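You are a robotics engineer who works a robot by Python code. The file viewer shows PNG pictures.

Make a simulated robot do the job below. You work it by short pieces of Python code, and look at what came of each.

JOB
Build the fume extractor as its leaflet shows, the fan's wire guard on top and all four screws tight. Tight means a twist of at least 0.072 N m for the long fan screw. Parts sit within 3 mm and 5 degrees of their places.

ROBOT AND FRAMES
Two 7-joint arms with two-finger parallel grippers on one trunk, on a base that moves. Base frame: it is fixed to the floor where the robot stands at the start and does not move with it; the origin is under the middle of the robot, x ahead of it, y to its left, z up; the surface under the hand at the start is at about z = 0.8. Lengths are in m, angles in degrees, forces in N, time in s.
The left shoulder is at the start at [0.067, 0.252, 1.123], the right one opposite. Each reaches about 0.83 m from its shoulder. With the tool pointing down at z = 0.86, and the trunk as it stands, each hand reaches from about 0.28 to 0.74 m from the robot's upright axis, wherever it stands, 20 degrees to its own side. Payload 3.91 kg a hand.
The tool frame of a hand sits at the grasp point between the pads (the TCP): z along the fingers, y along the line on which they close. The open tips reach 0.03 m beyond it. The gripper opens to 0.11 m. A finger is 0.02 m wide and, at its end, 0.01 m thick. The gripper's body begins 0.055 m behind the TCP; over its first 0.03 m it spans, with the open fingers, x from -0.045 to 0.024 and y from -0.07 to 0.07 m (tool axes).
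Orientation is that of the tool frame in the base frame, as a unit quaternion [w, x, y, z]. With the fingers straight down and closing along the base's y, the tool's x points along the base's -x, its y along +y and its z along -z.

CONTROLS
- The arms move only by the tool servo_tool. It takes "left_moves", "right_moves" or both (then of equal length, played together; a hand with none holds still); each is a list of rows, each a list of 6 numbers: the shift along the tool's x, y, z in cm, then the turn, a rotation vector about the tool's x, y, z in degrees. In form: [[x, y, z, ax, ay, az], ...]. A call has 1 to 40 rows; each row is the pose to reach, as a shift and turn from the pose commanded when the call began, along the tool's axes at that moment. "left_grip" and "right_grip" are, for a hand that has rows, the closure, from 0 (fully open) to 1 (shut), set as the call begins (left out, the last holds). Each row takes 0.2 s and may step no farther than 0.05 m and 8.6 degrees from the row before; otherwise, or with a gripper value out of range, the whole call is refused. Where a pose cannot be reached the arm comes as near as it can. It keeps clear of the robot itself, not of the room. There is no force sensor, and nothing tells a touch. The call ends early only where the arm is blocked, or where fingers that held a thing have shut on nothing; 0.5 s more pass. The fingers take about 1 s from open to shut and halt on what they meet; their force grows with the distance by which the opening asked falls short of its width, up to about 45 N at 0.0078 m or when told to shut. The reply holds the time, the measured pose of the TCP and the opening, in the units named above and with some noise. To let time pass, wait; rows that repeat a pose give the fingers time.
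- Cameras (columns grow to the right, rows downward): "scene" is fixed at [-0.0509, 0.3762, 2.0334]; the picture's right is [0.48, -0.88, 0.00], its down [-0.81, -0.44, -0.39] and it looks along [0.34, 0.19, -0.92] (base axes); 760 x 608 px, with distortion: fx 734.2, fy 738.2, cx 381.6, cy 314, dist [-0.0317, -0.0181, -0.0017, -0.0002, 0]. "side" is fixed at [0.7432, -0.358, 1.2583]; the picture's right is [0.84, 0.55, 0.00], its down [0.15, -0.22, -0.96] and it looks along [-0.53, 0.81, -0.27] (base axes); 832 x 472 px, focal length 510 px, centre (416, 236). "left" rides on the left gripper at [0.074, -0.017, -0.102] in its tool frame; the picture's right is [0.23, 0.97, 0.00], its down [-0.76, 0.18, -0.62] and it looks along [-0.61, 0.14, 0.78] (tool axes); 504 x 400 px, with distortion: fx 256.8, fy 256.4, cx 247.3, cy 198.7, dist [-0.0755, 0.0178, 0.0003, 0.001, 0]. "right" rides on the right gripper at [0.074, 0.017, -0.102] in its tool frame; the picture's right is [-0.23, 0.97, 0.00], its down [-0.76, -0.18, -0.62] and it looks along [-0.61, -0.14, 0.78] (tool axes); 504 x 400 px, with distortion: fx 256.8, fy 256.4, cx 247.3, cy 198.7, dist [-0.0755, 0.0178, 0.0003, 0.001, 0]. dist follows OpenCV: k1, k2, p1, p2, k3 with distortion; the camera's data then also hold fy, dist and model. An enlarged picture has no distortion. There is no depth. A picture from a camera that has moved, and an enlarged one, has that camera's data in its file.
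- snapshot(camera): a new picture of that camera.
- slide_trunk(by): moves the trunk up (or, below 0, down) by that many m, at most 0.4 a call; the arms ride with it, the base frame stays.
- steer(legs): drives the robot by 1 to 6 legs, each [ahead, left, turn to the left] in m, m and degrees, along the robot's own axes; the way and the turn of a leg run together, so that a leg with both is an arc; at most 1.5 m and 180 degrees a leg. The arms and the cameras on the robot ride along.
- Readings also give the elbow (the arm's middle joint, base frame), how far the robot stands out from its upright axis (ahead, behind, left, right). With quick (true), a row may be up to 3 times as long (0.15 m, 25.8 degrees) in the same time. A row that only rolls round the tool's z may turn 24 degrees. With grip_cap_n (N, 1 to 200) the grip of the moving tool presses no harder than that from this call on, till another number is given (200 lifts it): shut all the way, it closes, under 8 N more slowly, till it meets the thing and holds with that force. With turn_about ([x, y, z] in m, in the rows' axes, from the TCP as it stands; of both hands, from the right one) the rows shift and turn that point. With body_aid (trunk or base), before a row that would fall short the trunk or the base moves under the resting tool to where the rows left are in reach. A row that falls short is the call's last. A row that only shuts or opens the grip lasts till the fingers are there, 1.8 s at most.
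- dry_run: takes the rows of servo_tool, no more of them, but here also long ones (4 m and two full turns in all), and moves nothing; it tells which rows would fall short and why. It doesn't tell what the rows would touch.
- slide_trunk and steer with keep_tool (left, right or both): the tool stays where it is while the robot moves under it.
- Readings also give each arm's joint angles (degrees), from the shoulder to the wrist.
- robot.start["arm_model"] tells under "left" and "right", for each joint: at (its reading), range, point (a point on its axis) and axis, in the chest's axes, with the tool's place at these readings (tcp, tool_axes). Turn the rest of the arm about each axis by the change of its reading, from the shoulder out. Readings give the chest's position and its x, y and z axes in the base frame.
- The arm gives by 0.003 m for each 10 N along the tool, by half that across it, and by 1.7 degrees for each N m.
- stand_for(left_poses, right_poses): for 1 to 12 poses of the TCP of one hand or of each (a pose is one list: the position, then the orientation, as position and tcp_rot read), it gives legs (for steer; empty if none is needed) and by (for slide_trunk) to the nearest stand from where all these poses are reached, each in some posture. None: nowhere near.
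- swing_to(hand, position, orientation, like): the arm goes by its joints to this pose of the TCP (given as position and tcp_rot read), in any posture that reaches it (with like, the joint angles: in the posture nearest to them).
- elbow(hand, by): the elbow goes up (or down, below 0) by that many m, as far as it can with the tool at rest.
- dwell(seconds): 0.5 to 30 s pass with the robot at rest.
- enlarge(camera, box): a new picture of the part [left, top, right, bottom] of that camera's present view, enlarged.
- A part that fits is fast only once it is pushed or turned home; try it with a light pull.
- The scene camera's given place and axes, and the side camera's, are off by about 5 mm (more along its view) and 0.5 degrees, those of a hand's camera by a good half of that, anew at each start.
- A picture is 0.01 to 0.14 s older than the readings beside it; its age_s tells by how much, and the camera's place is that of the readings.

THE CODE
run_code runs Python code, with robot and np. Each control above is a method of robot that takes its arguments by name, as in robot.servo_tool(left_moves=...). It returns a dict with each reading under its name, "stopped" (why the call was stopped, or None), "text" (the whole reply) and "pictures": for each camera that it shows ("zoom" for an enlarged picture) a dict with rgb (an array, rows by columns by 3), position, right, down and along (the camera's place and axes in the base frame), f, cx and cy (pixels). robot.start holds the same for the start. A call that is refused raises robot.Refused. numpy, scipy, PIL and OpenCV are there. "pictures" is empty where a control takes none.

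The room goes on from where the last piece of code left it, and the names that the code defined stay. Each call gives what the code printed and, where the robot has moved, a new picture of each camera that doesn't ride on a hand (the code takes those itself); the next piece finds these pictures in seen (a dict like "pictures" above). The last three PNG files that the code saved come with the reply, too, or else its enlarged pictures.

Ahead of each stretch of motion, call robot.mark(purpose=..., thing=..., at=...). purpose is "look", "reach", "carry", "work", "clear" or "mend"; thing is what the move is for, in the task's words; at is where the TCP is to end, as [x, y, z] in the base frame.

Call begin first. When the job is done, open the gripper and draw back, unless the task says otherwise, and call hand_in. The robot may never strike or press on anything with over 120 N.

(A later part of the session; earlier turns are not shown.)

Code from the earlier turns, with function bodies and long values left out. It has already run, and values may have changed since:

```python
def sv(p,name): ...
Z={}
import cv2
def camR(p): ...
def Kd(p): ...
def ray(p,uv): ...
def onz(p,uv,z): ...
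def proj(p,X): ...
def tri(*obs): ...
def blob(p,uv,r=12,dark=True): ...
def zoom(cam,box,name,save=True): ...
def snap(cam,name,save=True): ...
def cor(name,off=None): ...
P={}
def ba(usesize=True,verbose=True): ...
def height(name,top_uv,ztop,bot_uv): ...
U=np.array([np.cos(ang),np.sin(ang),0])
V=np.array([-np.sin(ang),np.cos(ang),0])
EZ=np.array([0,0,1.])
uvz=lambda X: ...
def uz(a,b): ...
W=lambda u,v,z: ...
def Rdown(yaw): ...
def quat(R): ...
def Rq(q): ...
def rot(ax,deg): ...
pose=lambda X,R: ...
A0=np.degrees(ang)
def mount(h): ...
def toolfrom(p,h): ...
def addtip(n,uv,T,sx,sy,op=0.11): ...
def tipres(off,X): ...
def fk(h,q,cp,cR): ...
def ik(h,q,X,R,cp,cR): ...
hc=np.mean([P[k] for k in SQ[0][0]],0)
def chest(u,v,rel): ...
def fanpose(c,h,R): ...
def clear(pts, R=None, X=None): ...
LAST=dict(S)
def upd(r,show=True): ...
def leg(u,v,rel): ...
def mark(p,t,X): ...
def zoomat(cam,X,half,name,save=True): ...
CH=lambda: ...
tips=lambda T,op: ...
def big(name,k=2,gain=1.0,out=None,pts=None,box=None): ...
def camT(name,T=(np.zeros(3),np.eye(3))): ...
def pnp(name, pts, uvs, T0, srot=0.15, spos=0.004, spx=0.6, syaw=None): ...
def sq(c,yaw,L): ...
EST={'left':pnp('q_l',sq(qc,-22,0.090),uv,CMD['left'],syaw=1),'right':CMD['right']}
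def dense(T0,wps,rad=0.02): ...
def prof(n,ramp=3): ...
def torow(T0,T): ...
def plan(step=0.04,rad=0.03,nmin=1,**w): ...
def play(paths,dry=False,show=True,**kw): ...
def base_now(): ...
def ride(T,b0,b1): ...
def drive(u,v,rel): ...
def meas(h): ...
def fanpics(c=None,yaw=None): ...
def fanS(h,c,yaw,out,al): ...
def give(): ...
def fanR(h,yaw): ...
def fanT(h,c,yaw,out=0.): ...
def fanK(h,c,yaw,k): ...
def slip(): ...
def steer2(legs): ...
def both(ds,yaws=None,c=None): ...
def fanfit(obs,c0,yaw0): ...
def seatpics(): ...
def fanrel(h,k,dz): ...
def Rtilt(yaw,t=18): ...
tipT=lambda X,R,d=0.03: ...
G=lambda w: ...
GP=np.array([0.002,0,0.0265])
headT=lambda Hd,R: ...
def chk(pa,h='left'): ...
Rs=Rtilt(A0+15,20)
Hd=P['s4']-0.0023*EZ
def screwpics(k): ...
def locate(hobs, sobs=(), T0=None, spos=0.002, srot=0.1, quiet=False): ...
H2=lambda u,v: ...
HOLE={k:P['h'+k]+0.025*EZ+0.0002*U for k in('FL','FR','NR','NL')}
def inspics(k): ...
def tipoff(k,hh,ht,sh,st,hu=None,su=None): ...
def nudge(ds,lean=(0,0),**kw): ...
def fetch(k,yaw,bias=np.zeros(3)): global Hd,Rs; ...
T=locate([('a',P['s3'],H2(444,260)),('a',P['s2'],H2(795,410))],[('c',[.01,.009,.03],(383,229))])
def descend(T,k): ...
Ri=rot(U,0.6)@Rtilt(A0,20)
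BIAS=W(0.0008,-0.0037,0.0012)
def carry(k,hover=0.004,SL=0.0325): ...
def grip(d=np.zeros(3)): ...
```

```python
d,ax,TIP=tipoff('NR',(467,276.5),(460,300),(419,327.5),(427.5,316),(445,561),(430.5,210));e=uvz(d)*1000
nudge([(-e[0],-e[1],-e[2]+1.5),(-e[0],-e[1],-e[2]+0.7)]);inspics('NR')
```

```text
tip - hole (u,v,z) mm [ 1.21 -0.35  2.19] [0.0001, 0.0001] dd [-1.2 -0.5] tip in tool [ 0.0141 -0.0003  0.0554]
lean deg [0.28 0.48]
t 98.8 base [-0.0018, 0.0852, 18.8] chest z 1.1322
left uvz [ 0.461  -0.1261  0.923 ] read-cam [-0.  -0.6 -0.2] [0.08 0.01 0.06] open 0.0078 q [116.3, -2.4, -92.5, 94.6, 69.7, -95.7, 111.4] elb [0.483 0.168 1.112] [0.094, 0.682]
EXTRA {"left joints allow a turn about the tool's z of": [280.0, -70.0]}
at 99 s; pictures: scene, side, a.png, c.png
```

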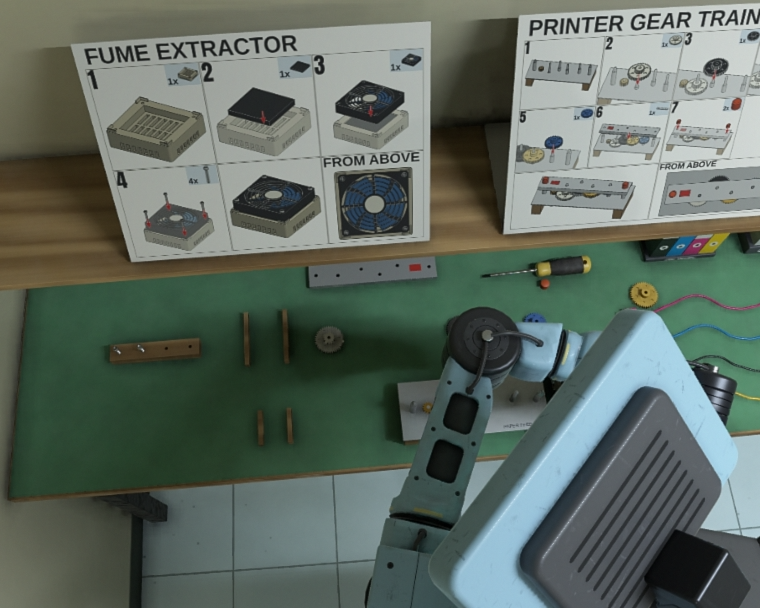

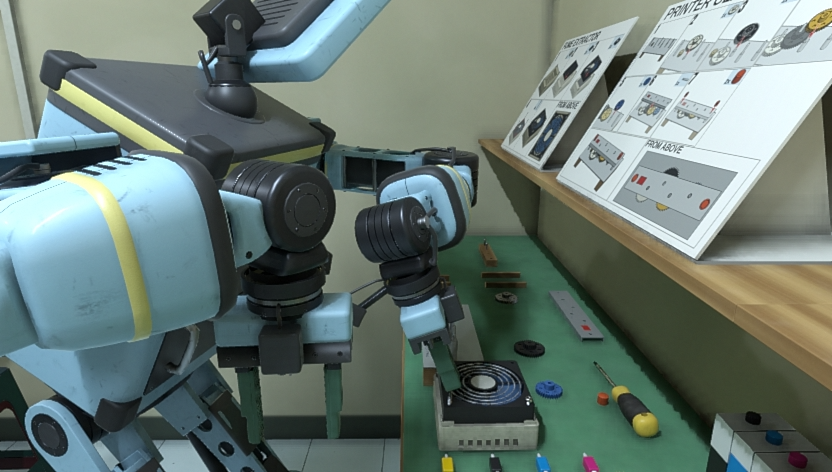

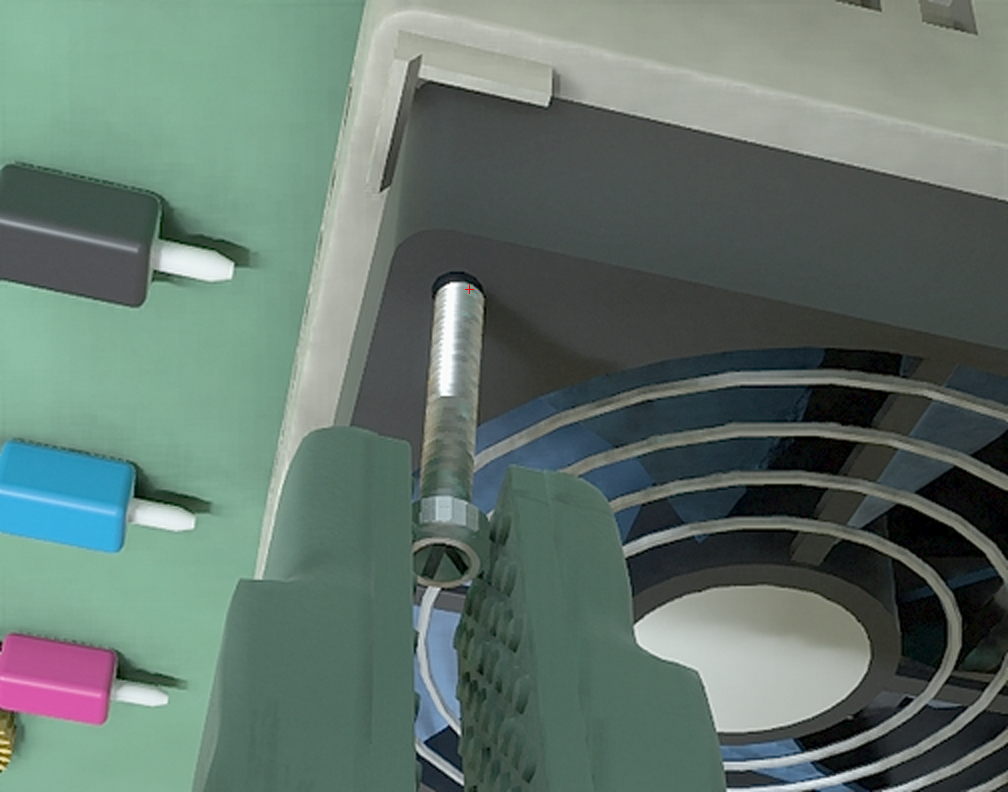

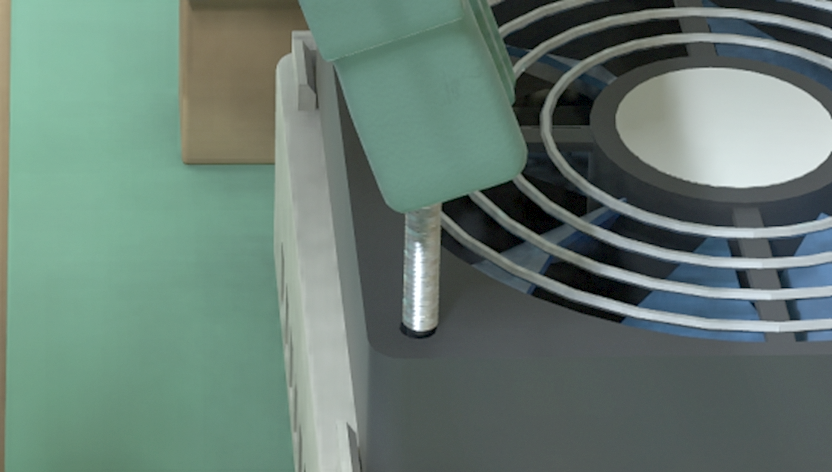

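```python
def headshift(ref):
    zoom('left',[185,75,345,202],'e',False);g=lambda p:cv2.cvtColor(p['rgb'],cv2.COLOR_RGB2GRAY).astype(np.float32)
    m=cv2.matchTemplate(g(Z['e'])[235:310,200:248],g(ref)[247:296,210:238],cv2.TM_CCOEFF_NORMED);_,c,_,l=cv2.minMaxLoc(m);print('head shift',l[0]-10,l[1]-12,round(c,2));return max(abs(l[0]-10),abs(l[1]-12))
def insert(du,dv,h):
    ref=Z['a'];nudge([(du,dv,-h+0.2),(du,dv,-h-1),(du,dv,-h-3)],show=False)
    if headshift(ref)>1: return False
    nudge([(0,0,-z) for z in(3,8,13,17,19.3)]);return headshift(ref)<=1
ok=insert(-0.15,-0.25,1.0);inspics('NR');print(ok)
```

```text
EXTRA {"left joints allow a turn about the tool's z of": [280.0, -70.0]}
head shift 0 0 0.92
t 101.0 base [-0.0018, 0.0852, 18.8] chest z 1.1322
left uvz [ 0.4618 -0.1272  0.9028] read-cam [-2.5 -1.4 -2.7] [-0.09 -0.05 -0.06] open 0.0078 q [114.2, -2.7, -94.2, 94.1, 67.6, -94.3, 111.8] elb [0.482 0.167 1.099] [0.096, 0.683]
EXTRA {"left joints allow a turn about the tool's z of": [280.0, -70.0]}
head shift 0 0 0.92
True
at 101 s; pictures: scene, side, a.png, c.png
```

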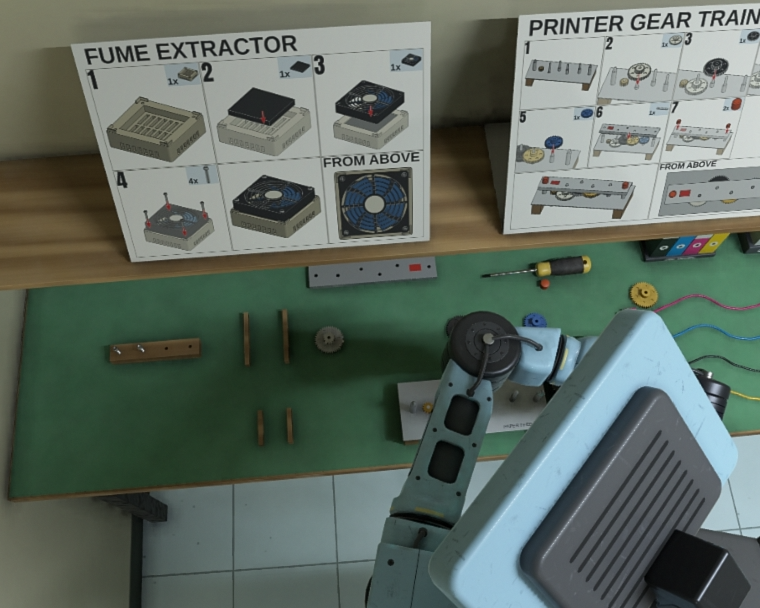

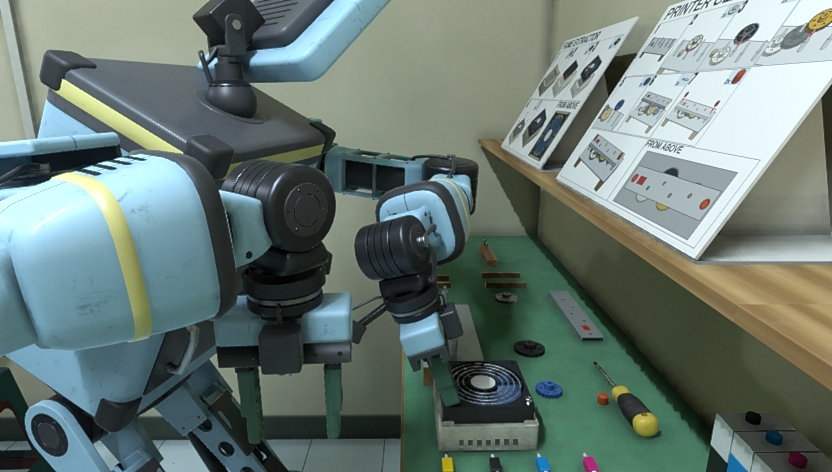

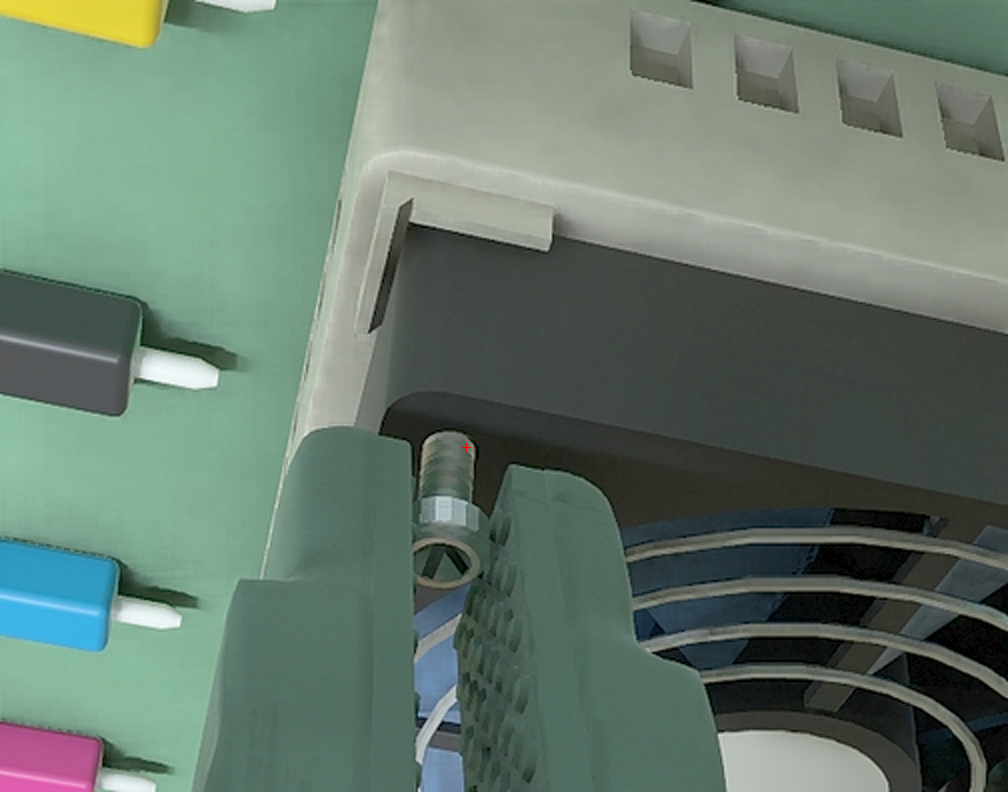

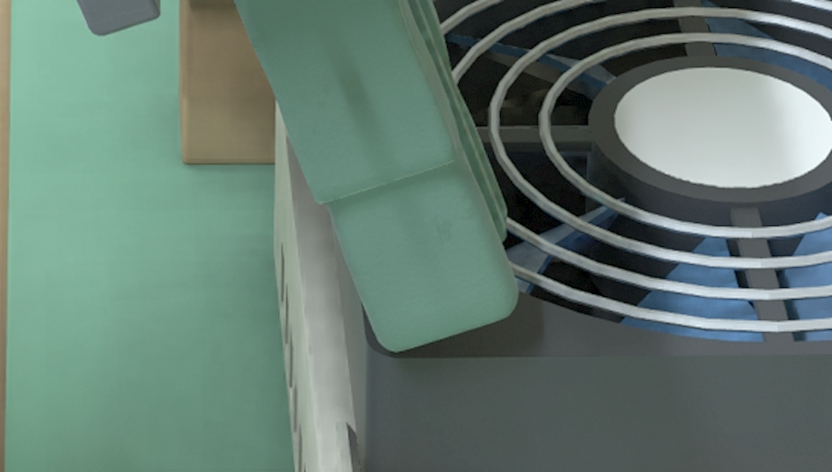

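```python
PB=W(-0.0012,-0.0015,-0.0007)
fetch('s2',15,PB)
zoomat('side',hc+0.025*EZ,60,'d',False);big('d',1,1.5)
```

```text
EXTRA {"left joints allow a turn about the tool's z of": [280.0, -70.0]}
rows 23 min shelf gap 0.036 q end [ 114.   93. -100.   71.   92.  -58.    8.]
t 106.6 base [-0.0018, 0.0852, 18.8] chest z 1.1341
left uvz [0.6302 0.7097 0.8735] read-cam [-1.8 -1.  -0.2] [-0.15 -0.22  0.05] open 0.0176 q [110.8, 92.8, -97.4, 69.1, 93.1, -56.8, 6.6] elb [0.274 0.616 1.119] [0.038, 0.234]
EXTRA {"left joints allow a turn about the tool's z of": [180.0, -160.0]}
at 107 s; pictures: scene, side, a.png, c.png, d.png
```

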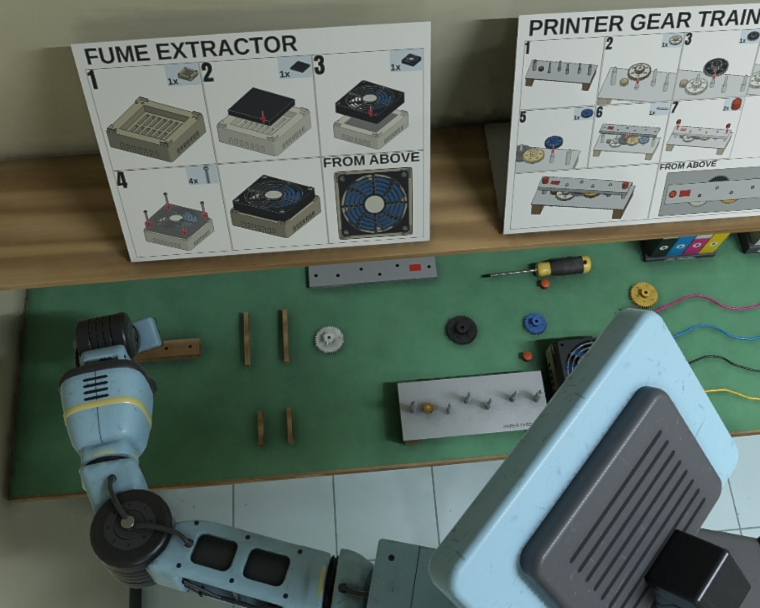

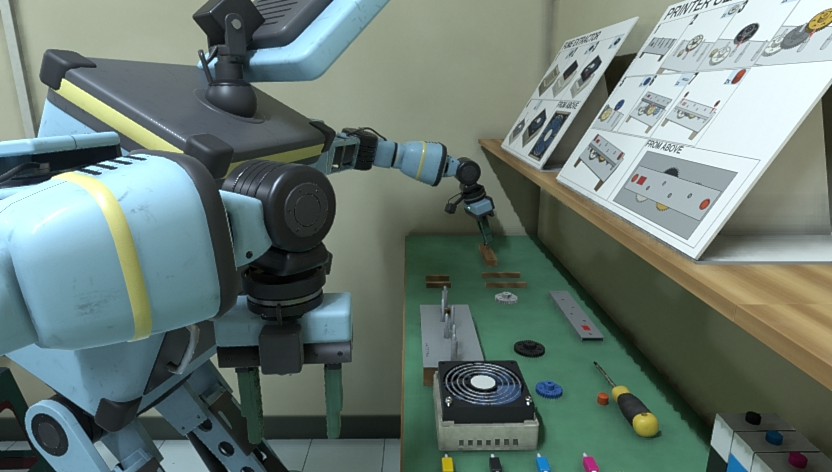

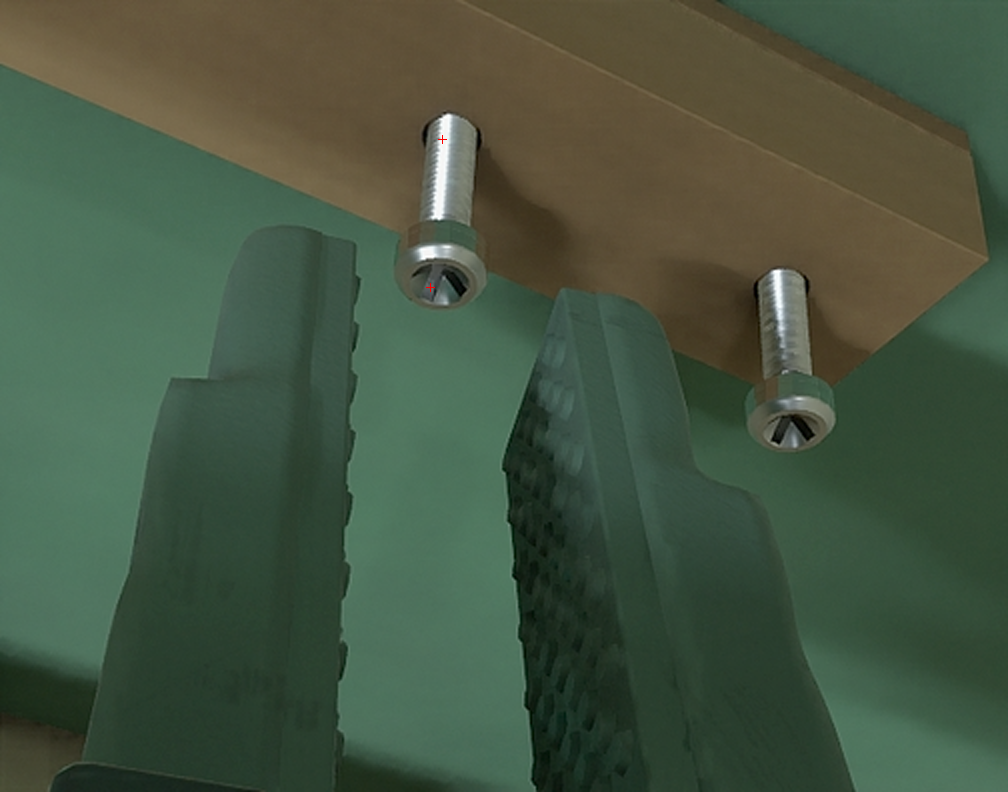

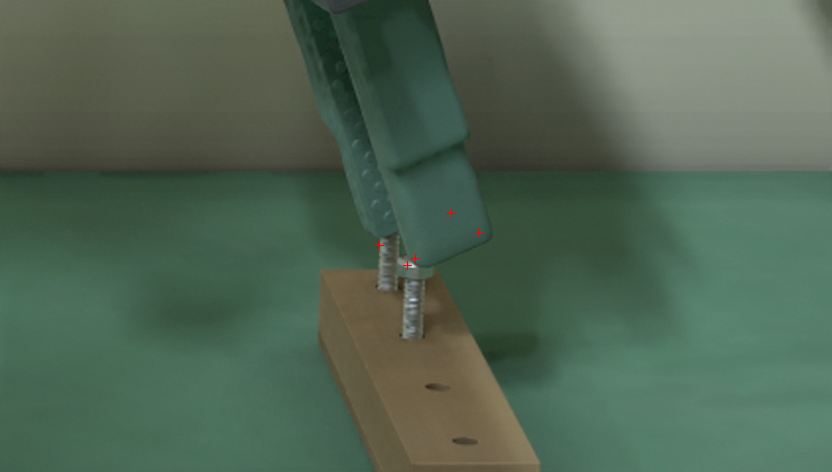

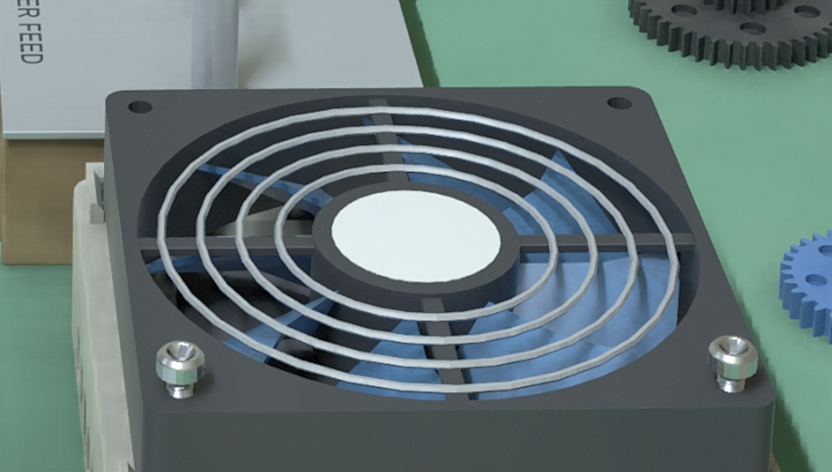

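```python
T=locate([('a',P['s2'],H2(440,283)),('a',P['s1'],H2(790,429))],[('c',[.01,.009,.03],(376,239))])
descend(T,'s2');big('a',2,1.3,out='d');grip(-0.0003*EZ)
BIAS=W(0.0003,-0.0036,0.0018);carry('FL')
```

```text
loc shift [-1.06 -1.38  2.12] vs EST [ 0.8   2.   -0.05] rot vs EST [ 0.01  0.1  -0.14] res [-0.7 -0.   0.7  0.1 -0.  -0.2]
[  0.4335  -0.5132 -11.2411]
t 107.6 base [-0.0018, 0.0852, 18.8] chest z 1.1341
left uvz [0.6293 0.7086 0.864 ] read-cam [-0.5  0.1 -2.6] [-0.09 -0.08 -0.11] open 0.0176 q [109.5, 92.4, -98.3, 69.1, 93.7, -54.8, 7.1] elb [0.277 0.616 1.118] [0.045, 0.234]
EXTRA {"left joints allow a turn about the tool's z of": [180.0, -160.0]}
t 108.6 base [-0.0018, 0.0852, 18.8] chest z 1.1341
left uvz [0.6294 0.7084 0.864 ] read-cam [-0.5  0.2 -2.6] [-0.09 -0.07 -0.1 ] open 0.0082 q [109.5, 92.4, -98.3, 69.1, 93.7, -54.8, 7.1] elb [0.277 0.616 1.118] [0.045, 0.234]
EXTRA {"left joints allow a turn about the tool's z of": [180.0, -160.0]}
rows 24 min shelf gap 0.03 q end [115.  18. -89. 100.  67. -93.  97.]
t 113.7 base [-0.0018, 0.0851, 18.8] chest z 1.1356
left uvz [ 0.5635 -0.0195  0.9268] read-cam [-0.  -0.8 -0.5] [-0.06 -0.03 -0.02] open 0.0082 q [116.5, 18.5, -92.6, 101.0, 68.6, -90.7, 97.8] elb [0.508 0.286 1.119] [0.067, 0.564]
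EXTRA {"left joints allow a turn about the tool's z of": [270.0, -90.0]}
at 114 s; pictures: scene, side, d.png, a.png, c.png
```

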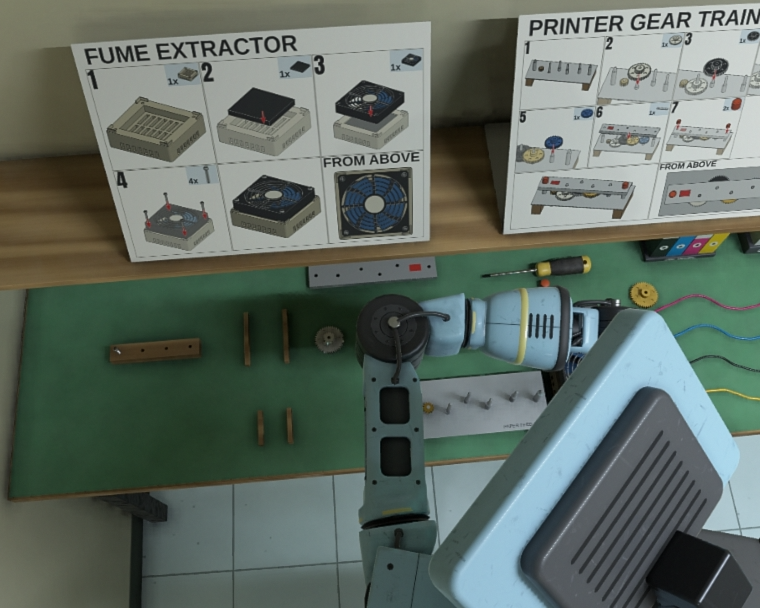

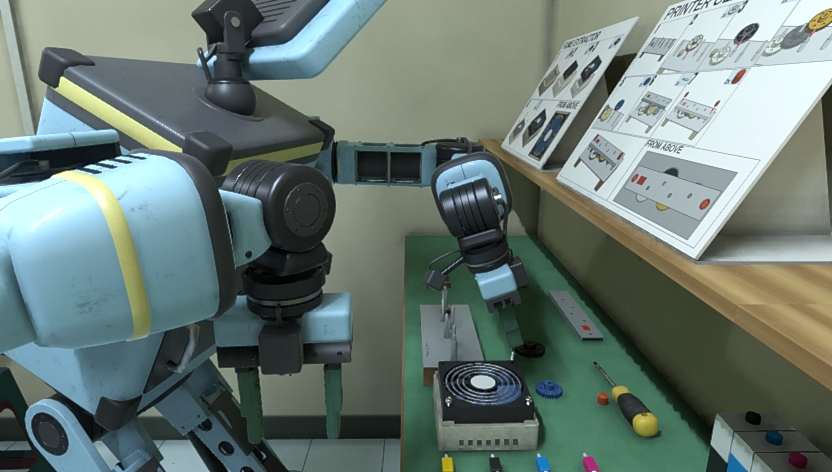

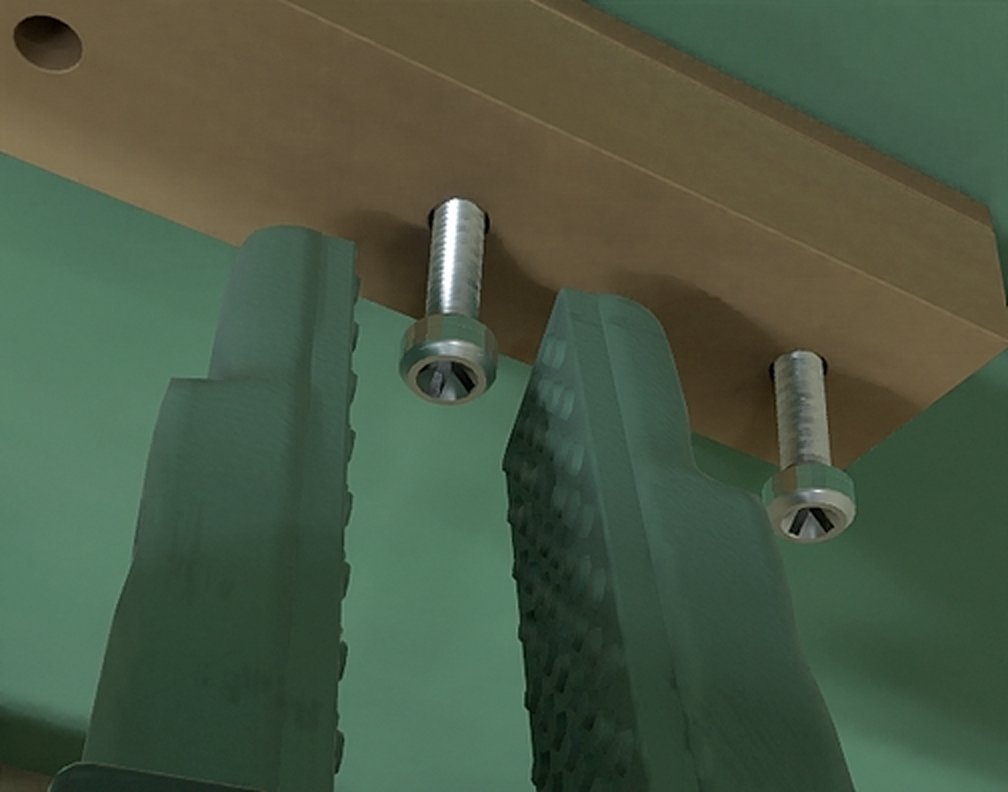

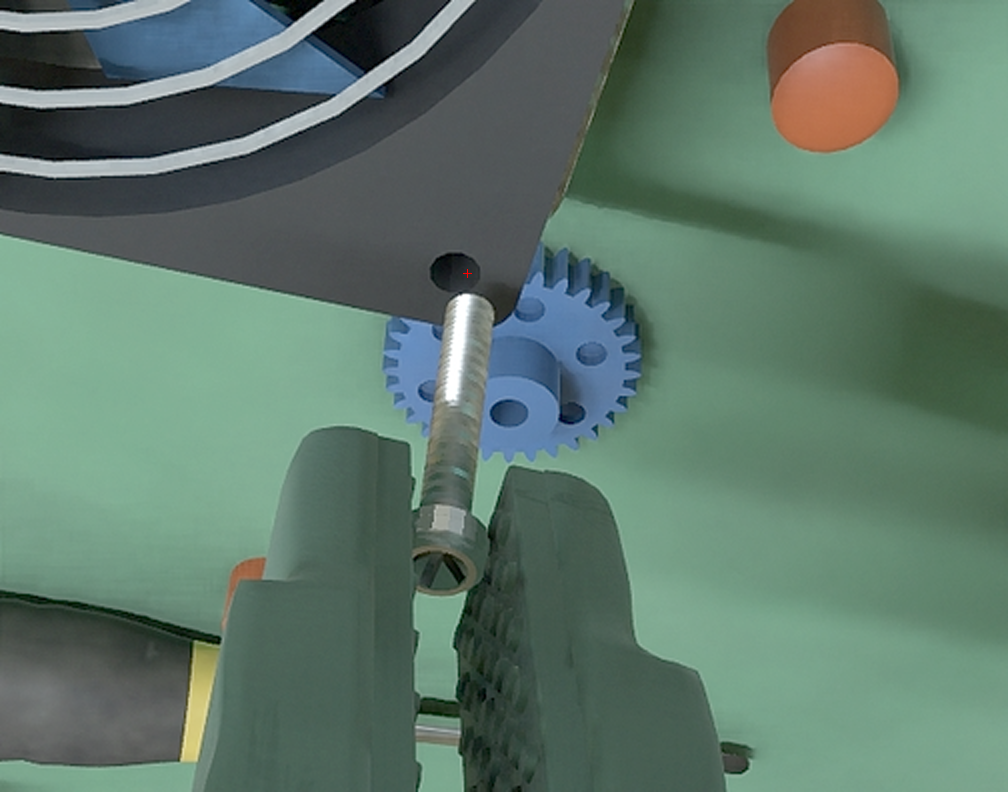

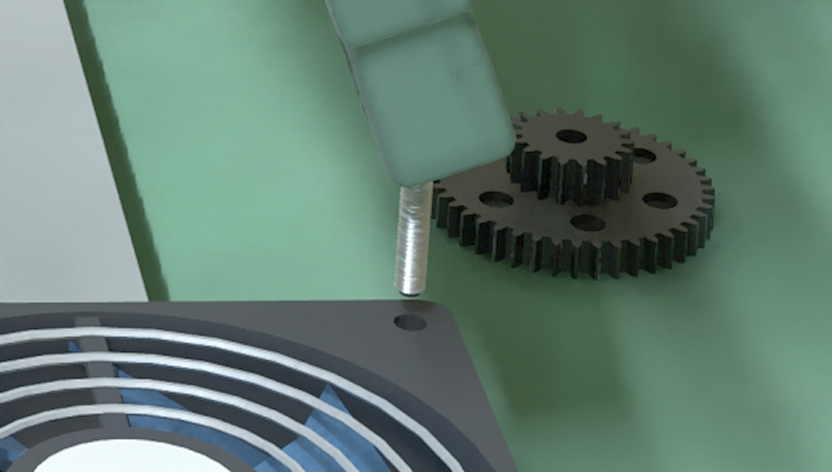

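```python
d,ax,TIP=tipoff('FL',(455.5,272.5),(469.5,312),(410.5,322),(410,287),(444.5,571),(416.5,192));e=uvz(d)*1000
nudge([(-0.7*e[0],-0.7*e[1],-e[2]*0.45),(-e[0],-e[1],-e[2]+1.3)],0.85*np.degrees(uvz(ax)[:2]));inspics('FL')
```

```text
tip - hole (u,v,z) mm [-0.03  1.72  5.45] [0.0, 0.0] dd [-0.2 -0.5] tip in tool [0.0132 0.001  0.0551]
lean deg [ 0.12 -1.59]
t 114.4 base [-0.0018, 0.0852, 18.8] chest z 1.1356
left uvz [ 0.5642 -0.019   0.9229] read-cam [-1.2 -0.4 -0.8] [-0.1   0.04 -0.01] open 0.0082 q [115.8, 19.2, -92.4, 101.4, 67.8, -89.4, 98.1] elb [0.508 0.29  1.115] [0.067, 0.56]
EXTRA {"left joints allow a turn about the tool's z of": [270.0, -90.0]}
at 114 s; pictures: scene, side, a.png, c.png
```

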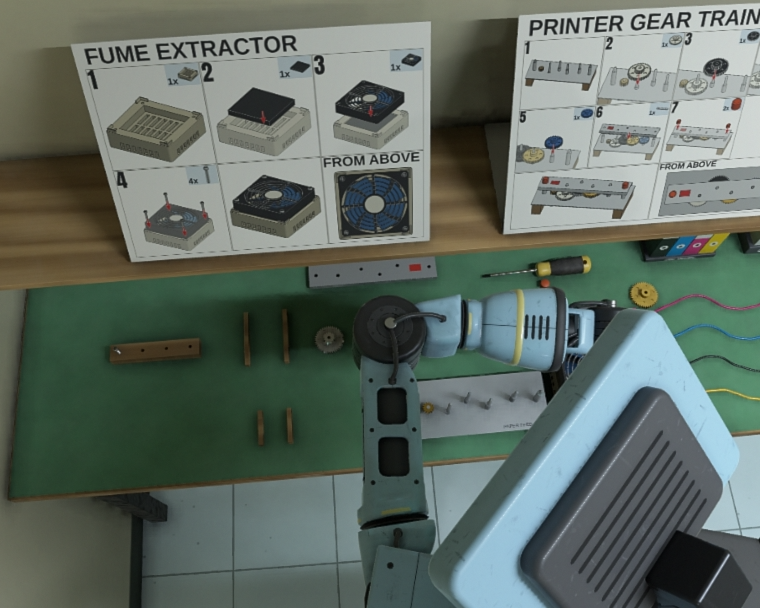

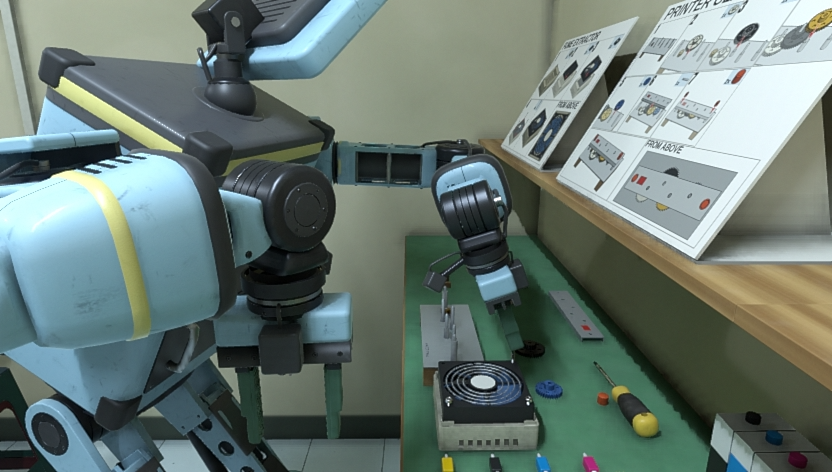

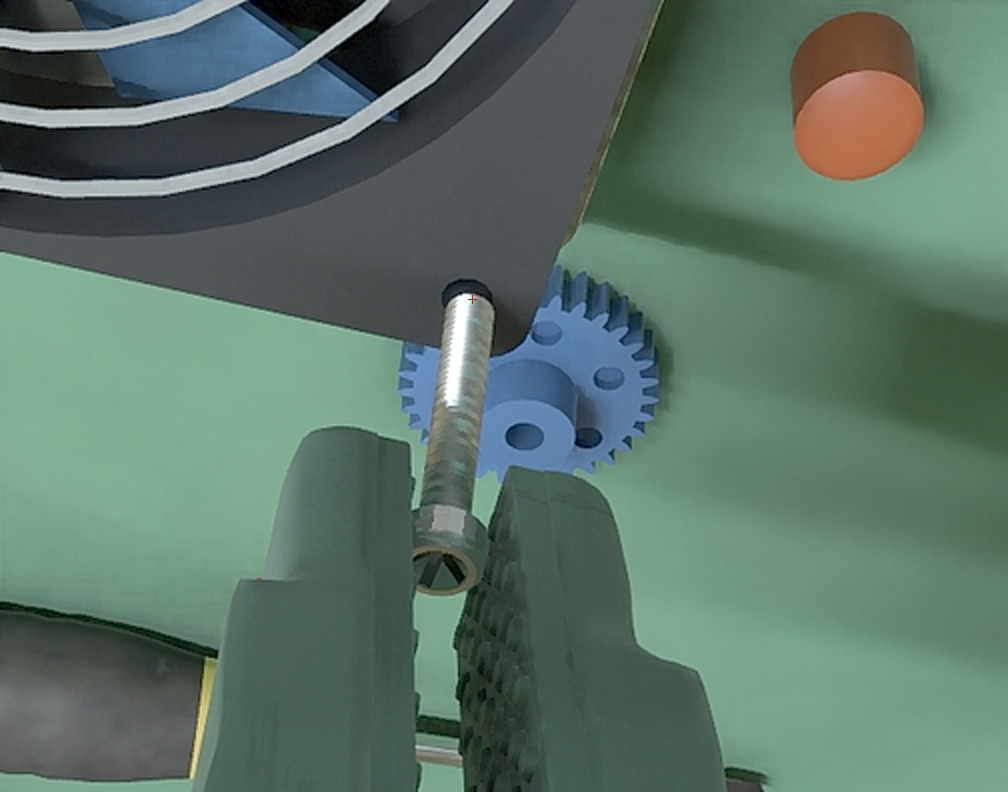

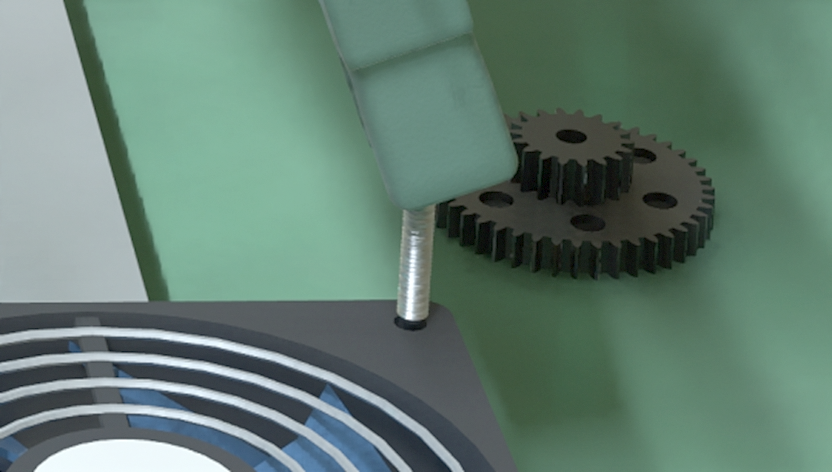

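```python
d,ax,_=tipoff('FL',(467.5,298.5),(469.5,312),(410.5,322),(413.5,312));e=uvz(d)*1000
ok=insert(-e[0],-e[1],e[2]);inspics('FL');print(ok)
```

```text
tip - hole (u,v,z) mm [0.44 0.43 1.53] [0.0001, 0.0001] dd [-0.2 -0.5] tip in tool [0.0131 0.001  0.0549]
EXTRA {"left joints allow a turn about the tool's z of": [270.0, -90.0]}
head shift 0 0 0.97
t 116.7 base [-0.0018, 0.0852, 18.8] chest z 1.1356
left uvz [ 0.5644 -0.02    0.8995] read-cam [-0.9 -0.4 -1. ] [-0.12 -0.11  0.01] open 0.0082 q [113.5, 18.8, -93.7, 100.6, 65.3, -87.9, 98.4] elb [0.507 0.288 1.101] [0.068, 0.562]
EXTRA {"left joints allow a turn about the tool's z of": [270.0, -90.0]}
head shift -1 0 0.46
True
at 117 s; pictures: scene, side, a.png, c.png
```

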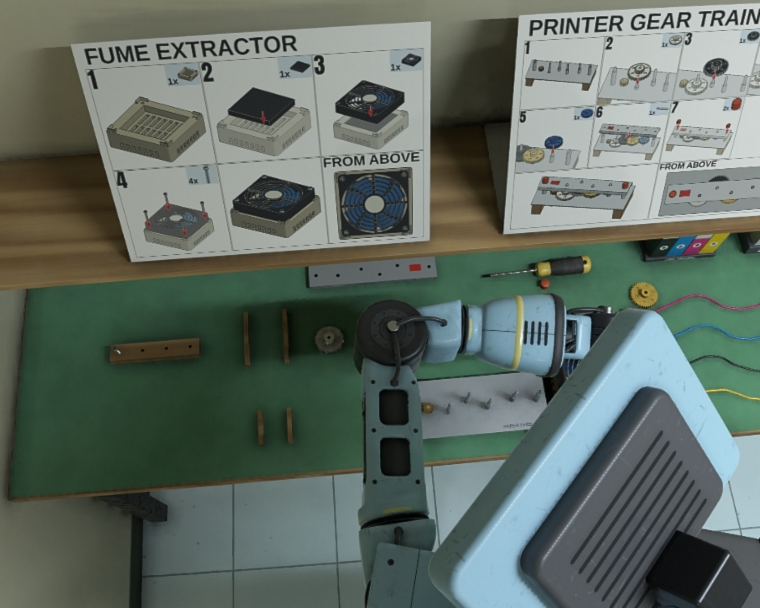

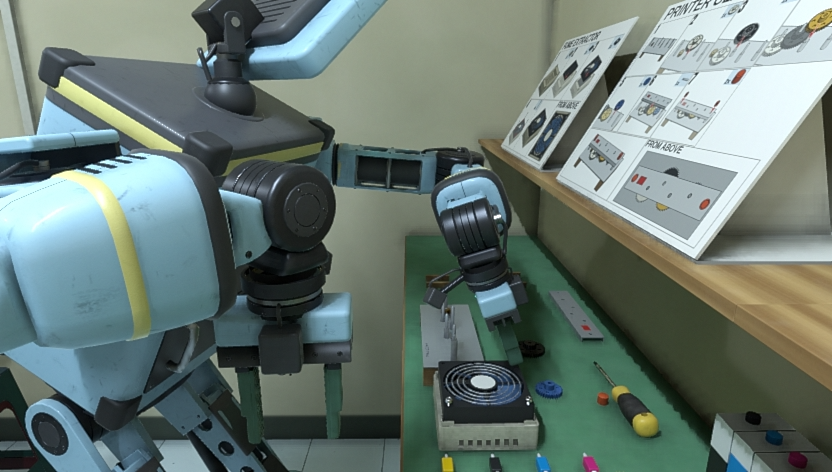

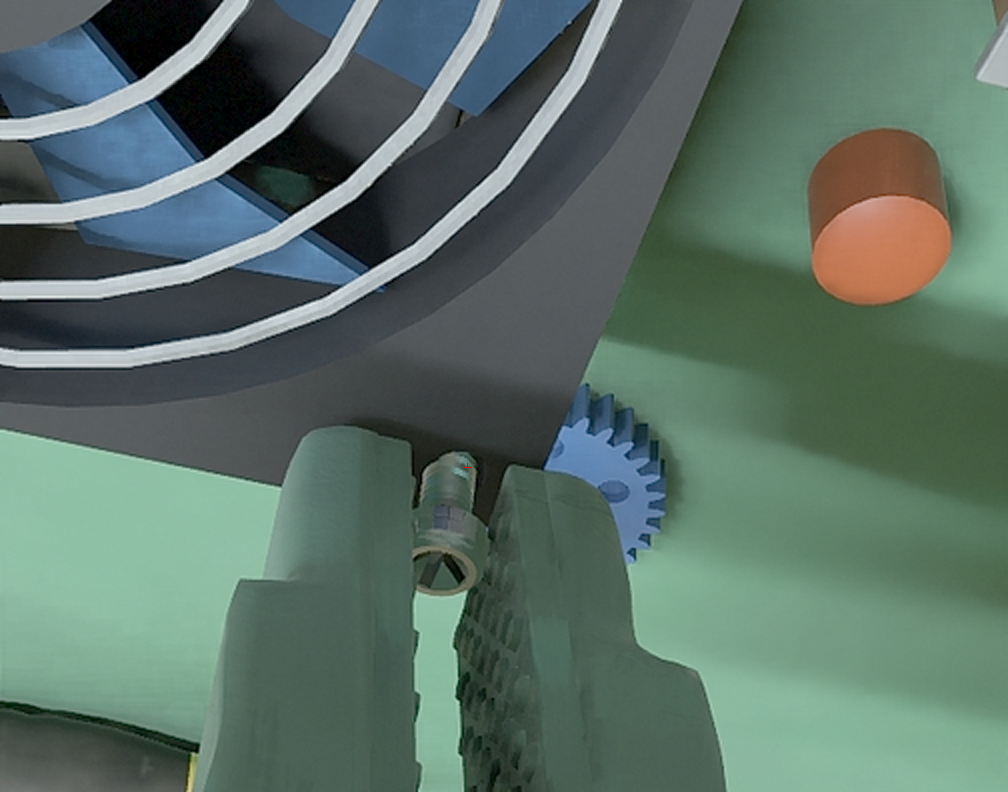

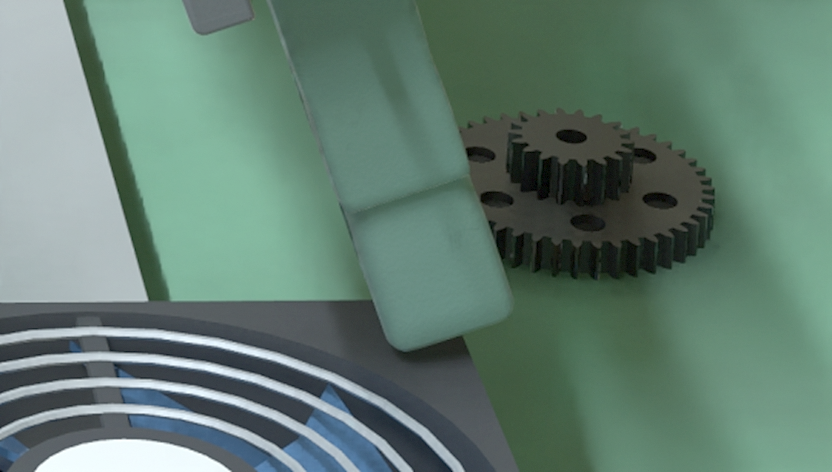

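```python
PB=W(-0.0006,-0.0015,-0.0003)
fetch('s1',15,PB)
zoomat('side',hc+0.03*EZ,60,'d',False);big('d',1,1.5)
```

```text
EXTRA {"left joints allow a turn about the tool's z of": [270.0, -90.0]}
rows 22 min shelf gap 0.035 q end [ 114.   90. -101.   58.   99.  -57.   -3.]
t 122.0 base [-0.0018, 0.0851, 18.8] chest z 1.1342
left uvz [0.6291 0.7515 0.8746] read-cam [-0.2 -0.3 -2.4] [-0.08 -0.    0.2 ] open 0.0179 q [111.7, 90.0, -99.5, 57.3, 100.0, -57.0, -4.1] elb [0.289 0.61  1.117] [0.039, 0.24]
EXTRA {"left joints allow a turn about the tool's z of": [160.0, -170.0]}
at 122 s; pictures: scene, side, a.png, c.png, d.png
```

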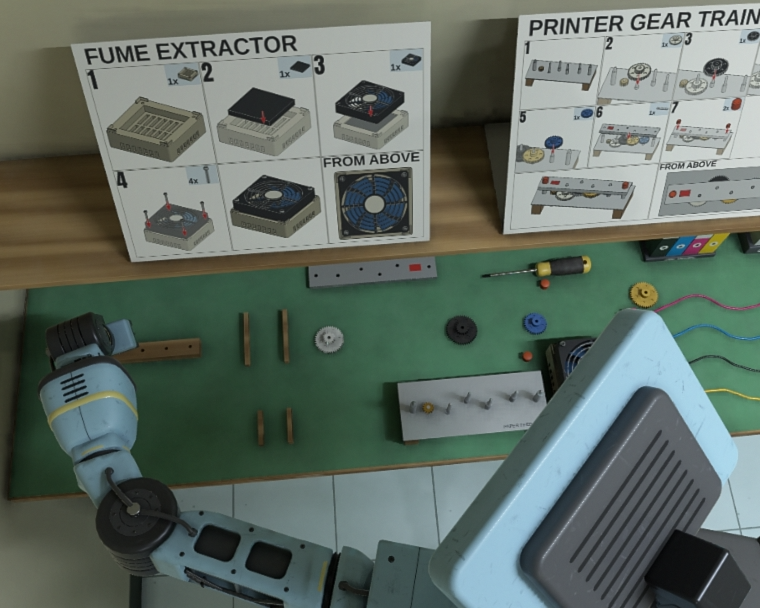

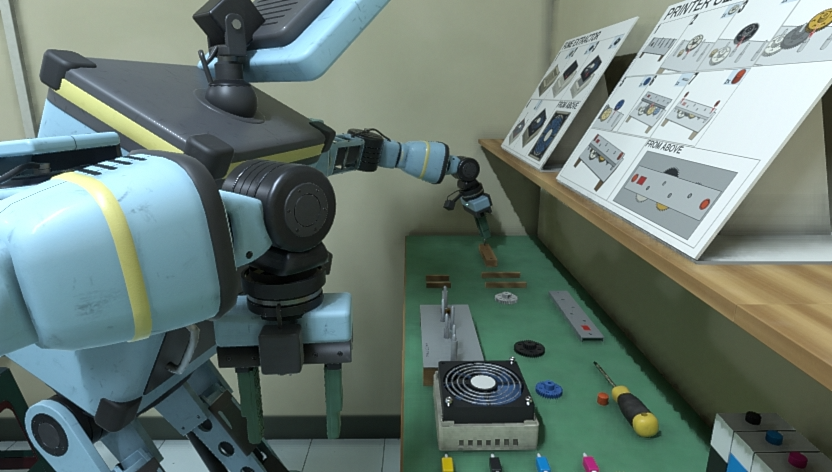

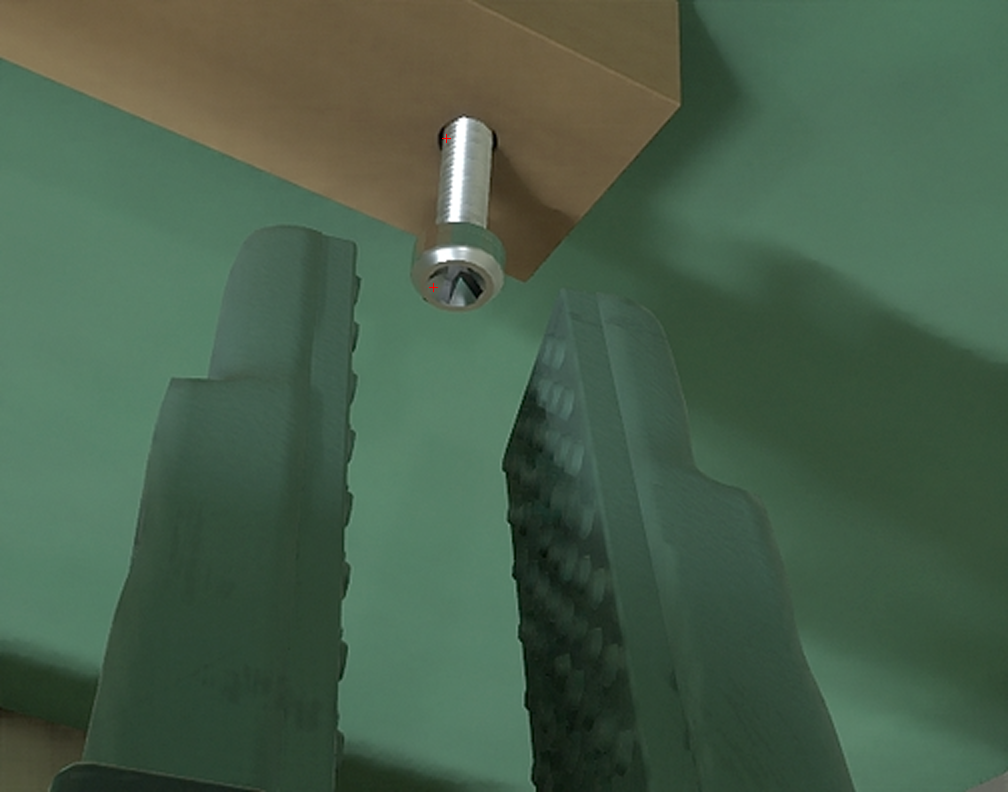

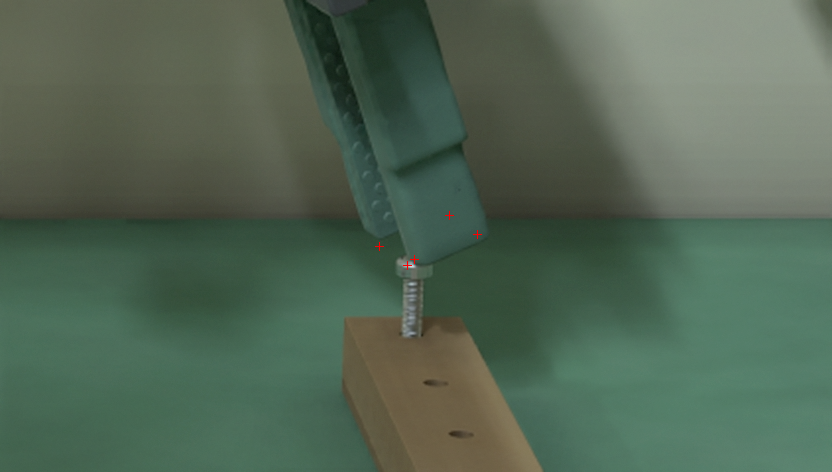

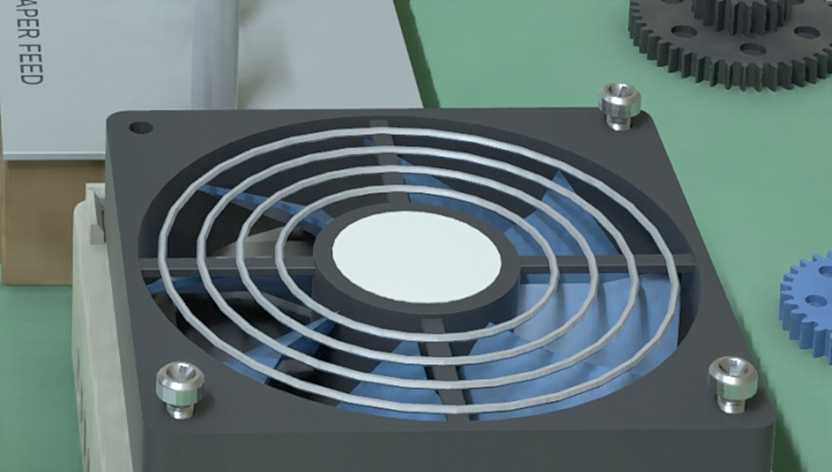

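```python
T=locate([('a',P['s1'],H2(456,285))],[('c',[.01,.009,.03],(375,240))])
T=(T[0]+0.0003*T[1][:,1]*-1,T[1]);descend(T,'s1')
```

```text
loc shift [-1.39 -2.95  2.78] vs EST [0.11 0.2  0.13] rot vs EST [ 0.04 -0.    0.04] res [-0.3  0.3  0.9 -0.3]
[  0.4027   1.5726 -11.839 ]
t 123.1 base [-0.0018, 0.0852, 18.8] chest z 1.1342
left uvz [0.6301 0.7512 0.8623] read-cam [-2.8 -0.8 -0.7] [0.03 0.09 0.17] open 0.0179 q [110.1, 89.2, -100.4, 56.2, 101.9, -54.9, -4.8] elb [0.293 0.609 1.115] [0.046, 0.241]
EXTRA {"left joints allow a turn about the tool's z of": [160.0, -170.0]}
at 123 s; pictures: scene, side, a.png, c.png
```

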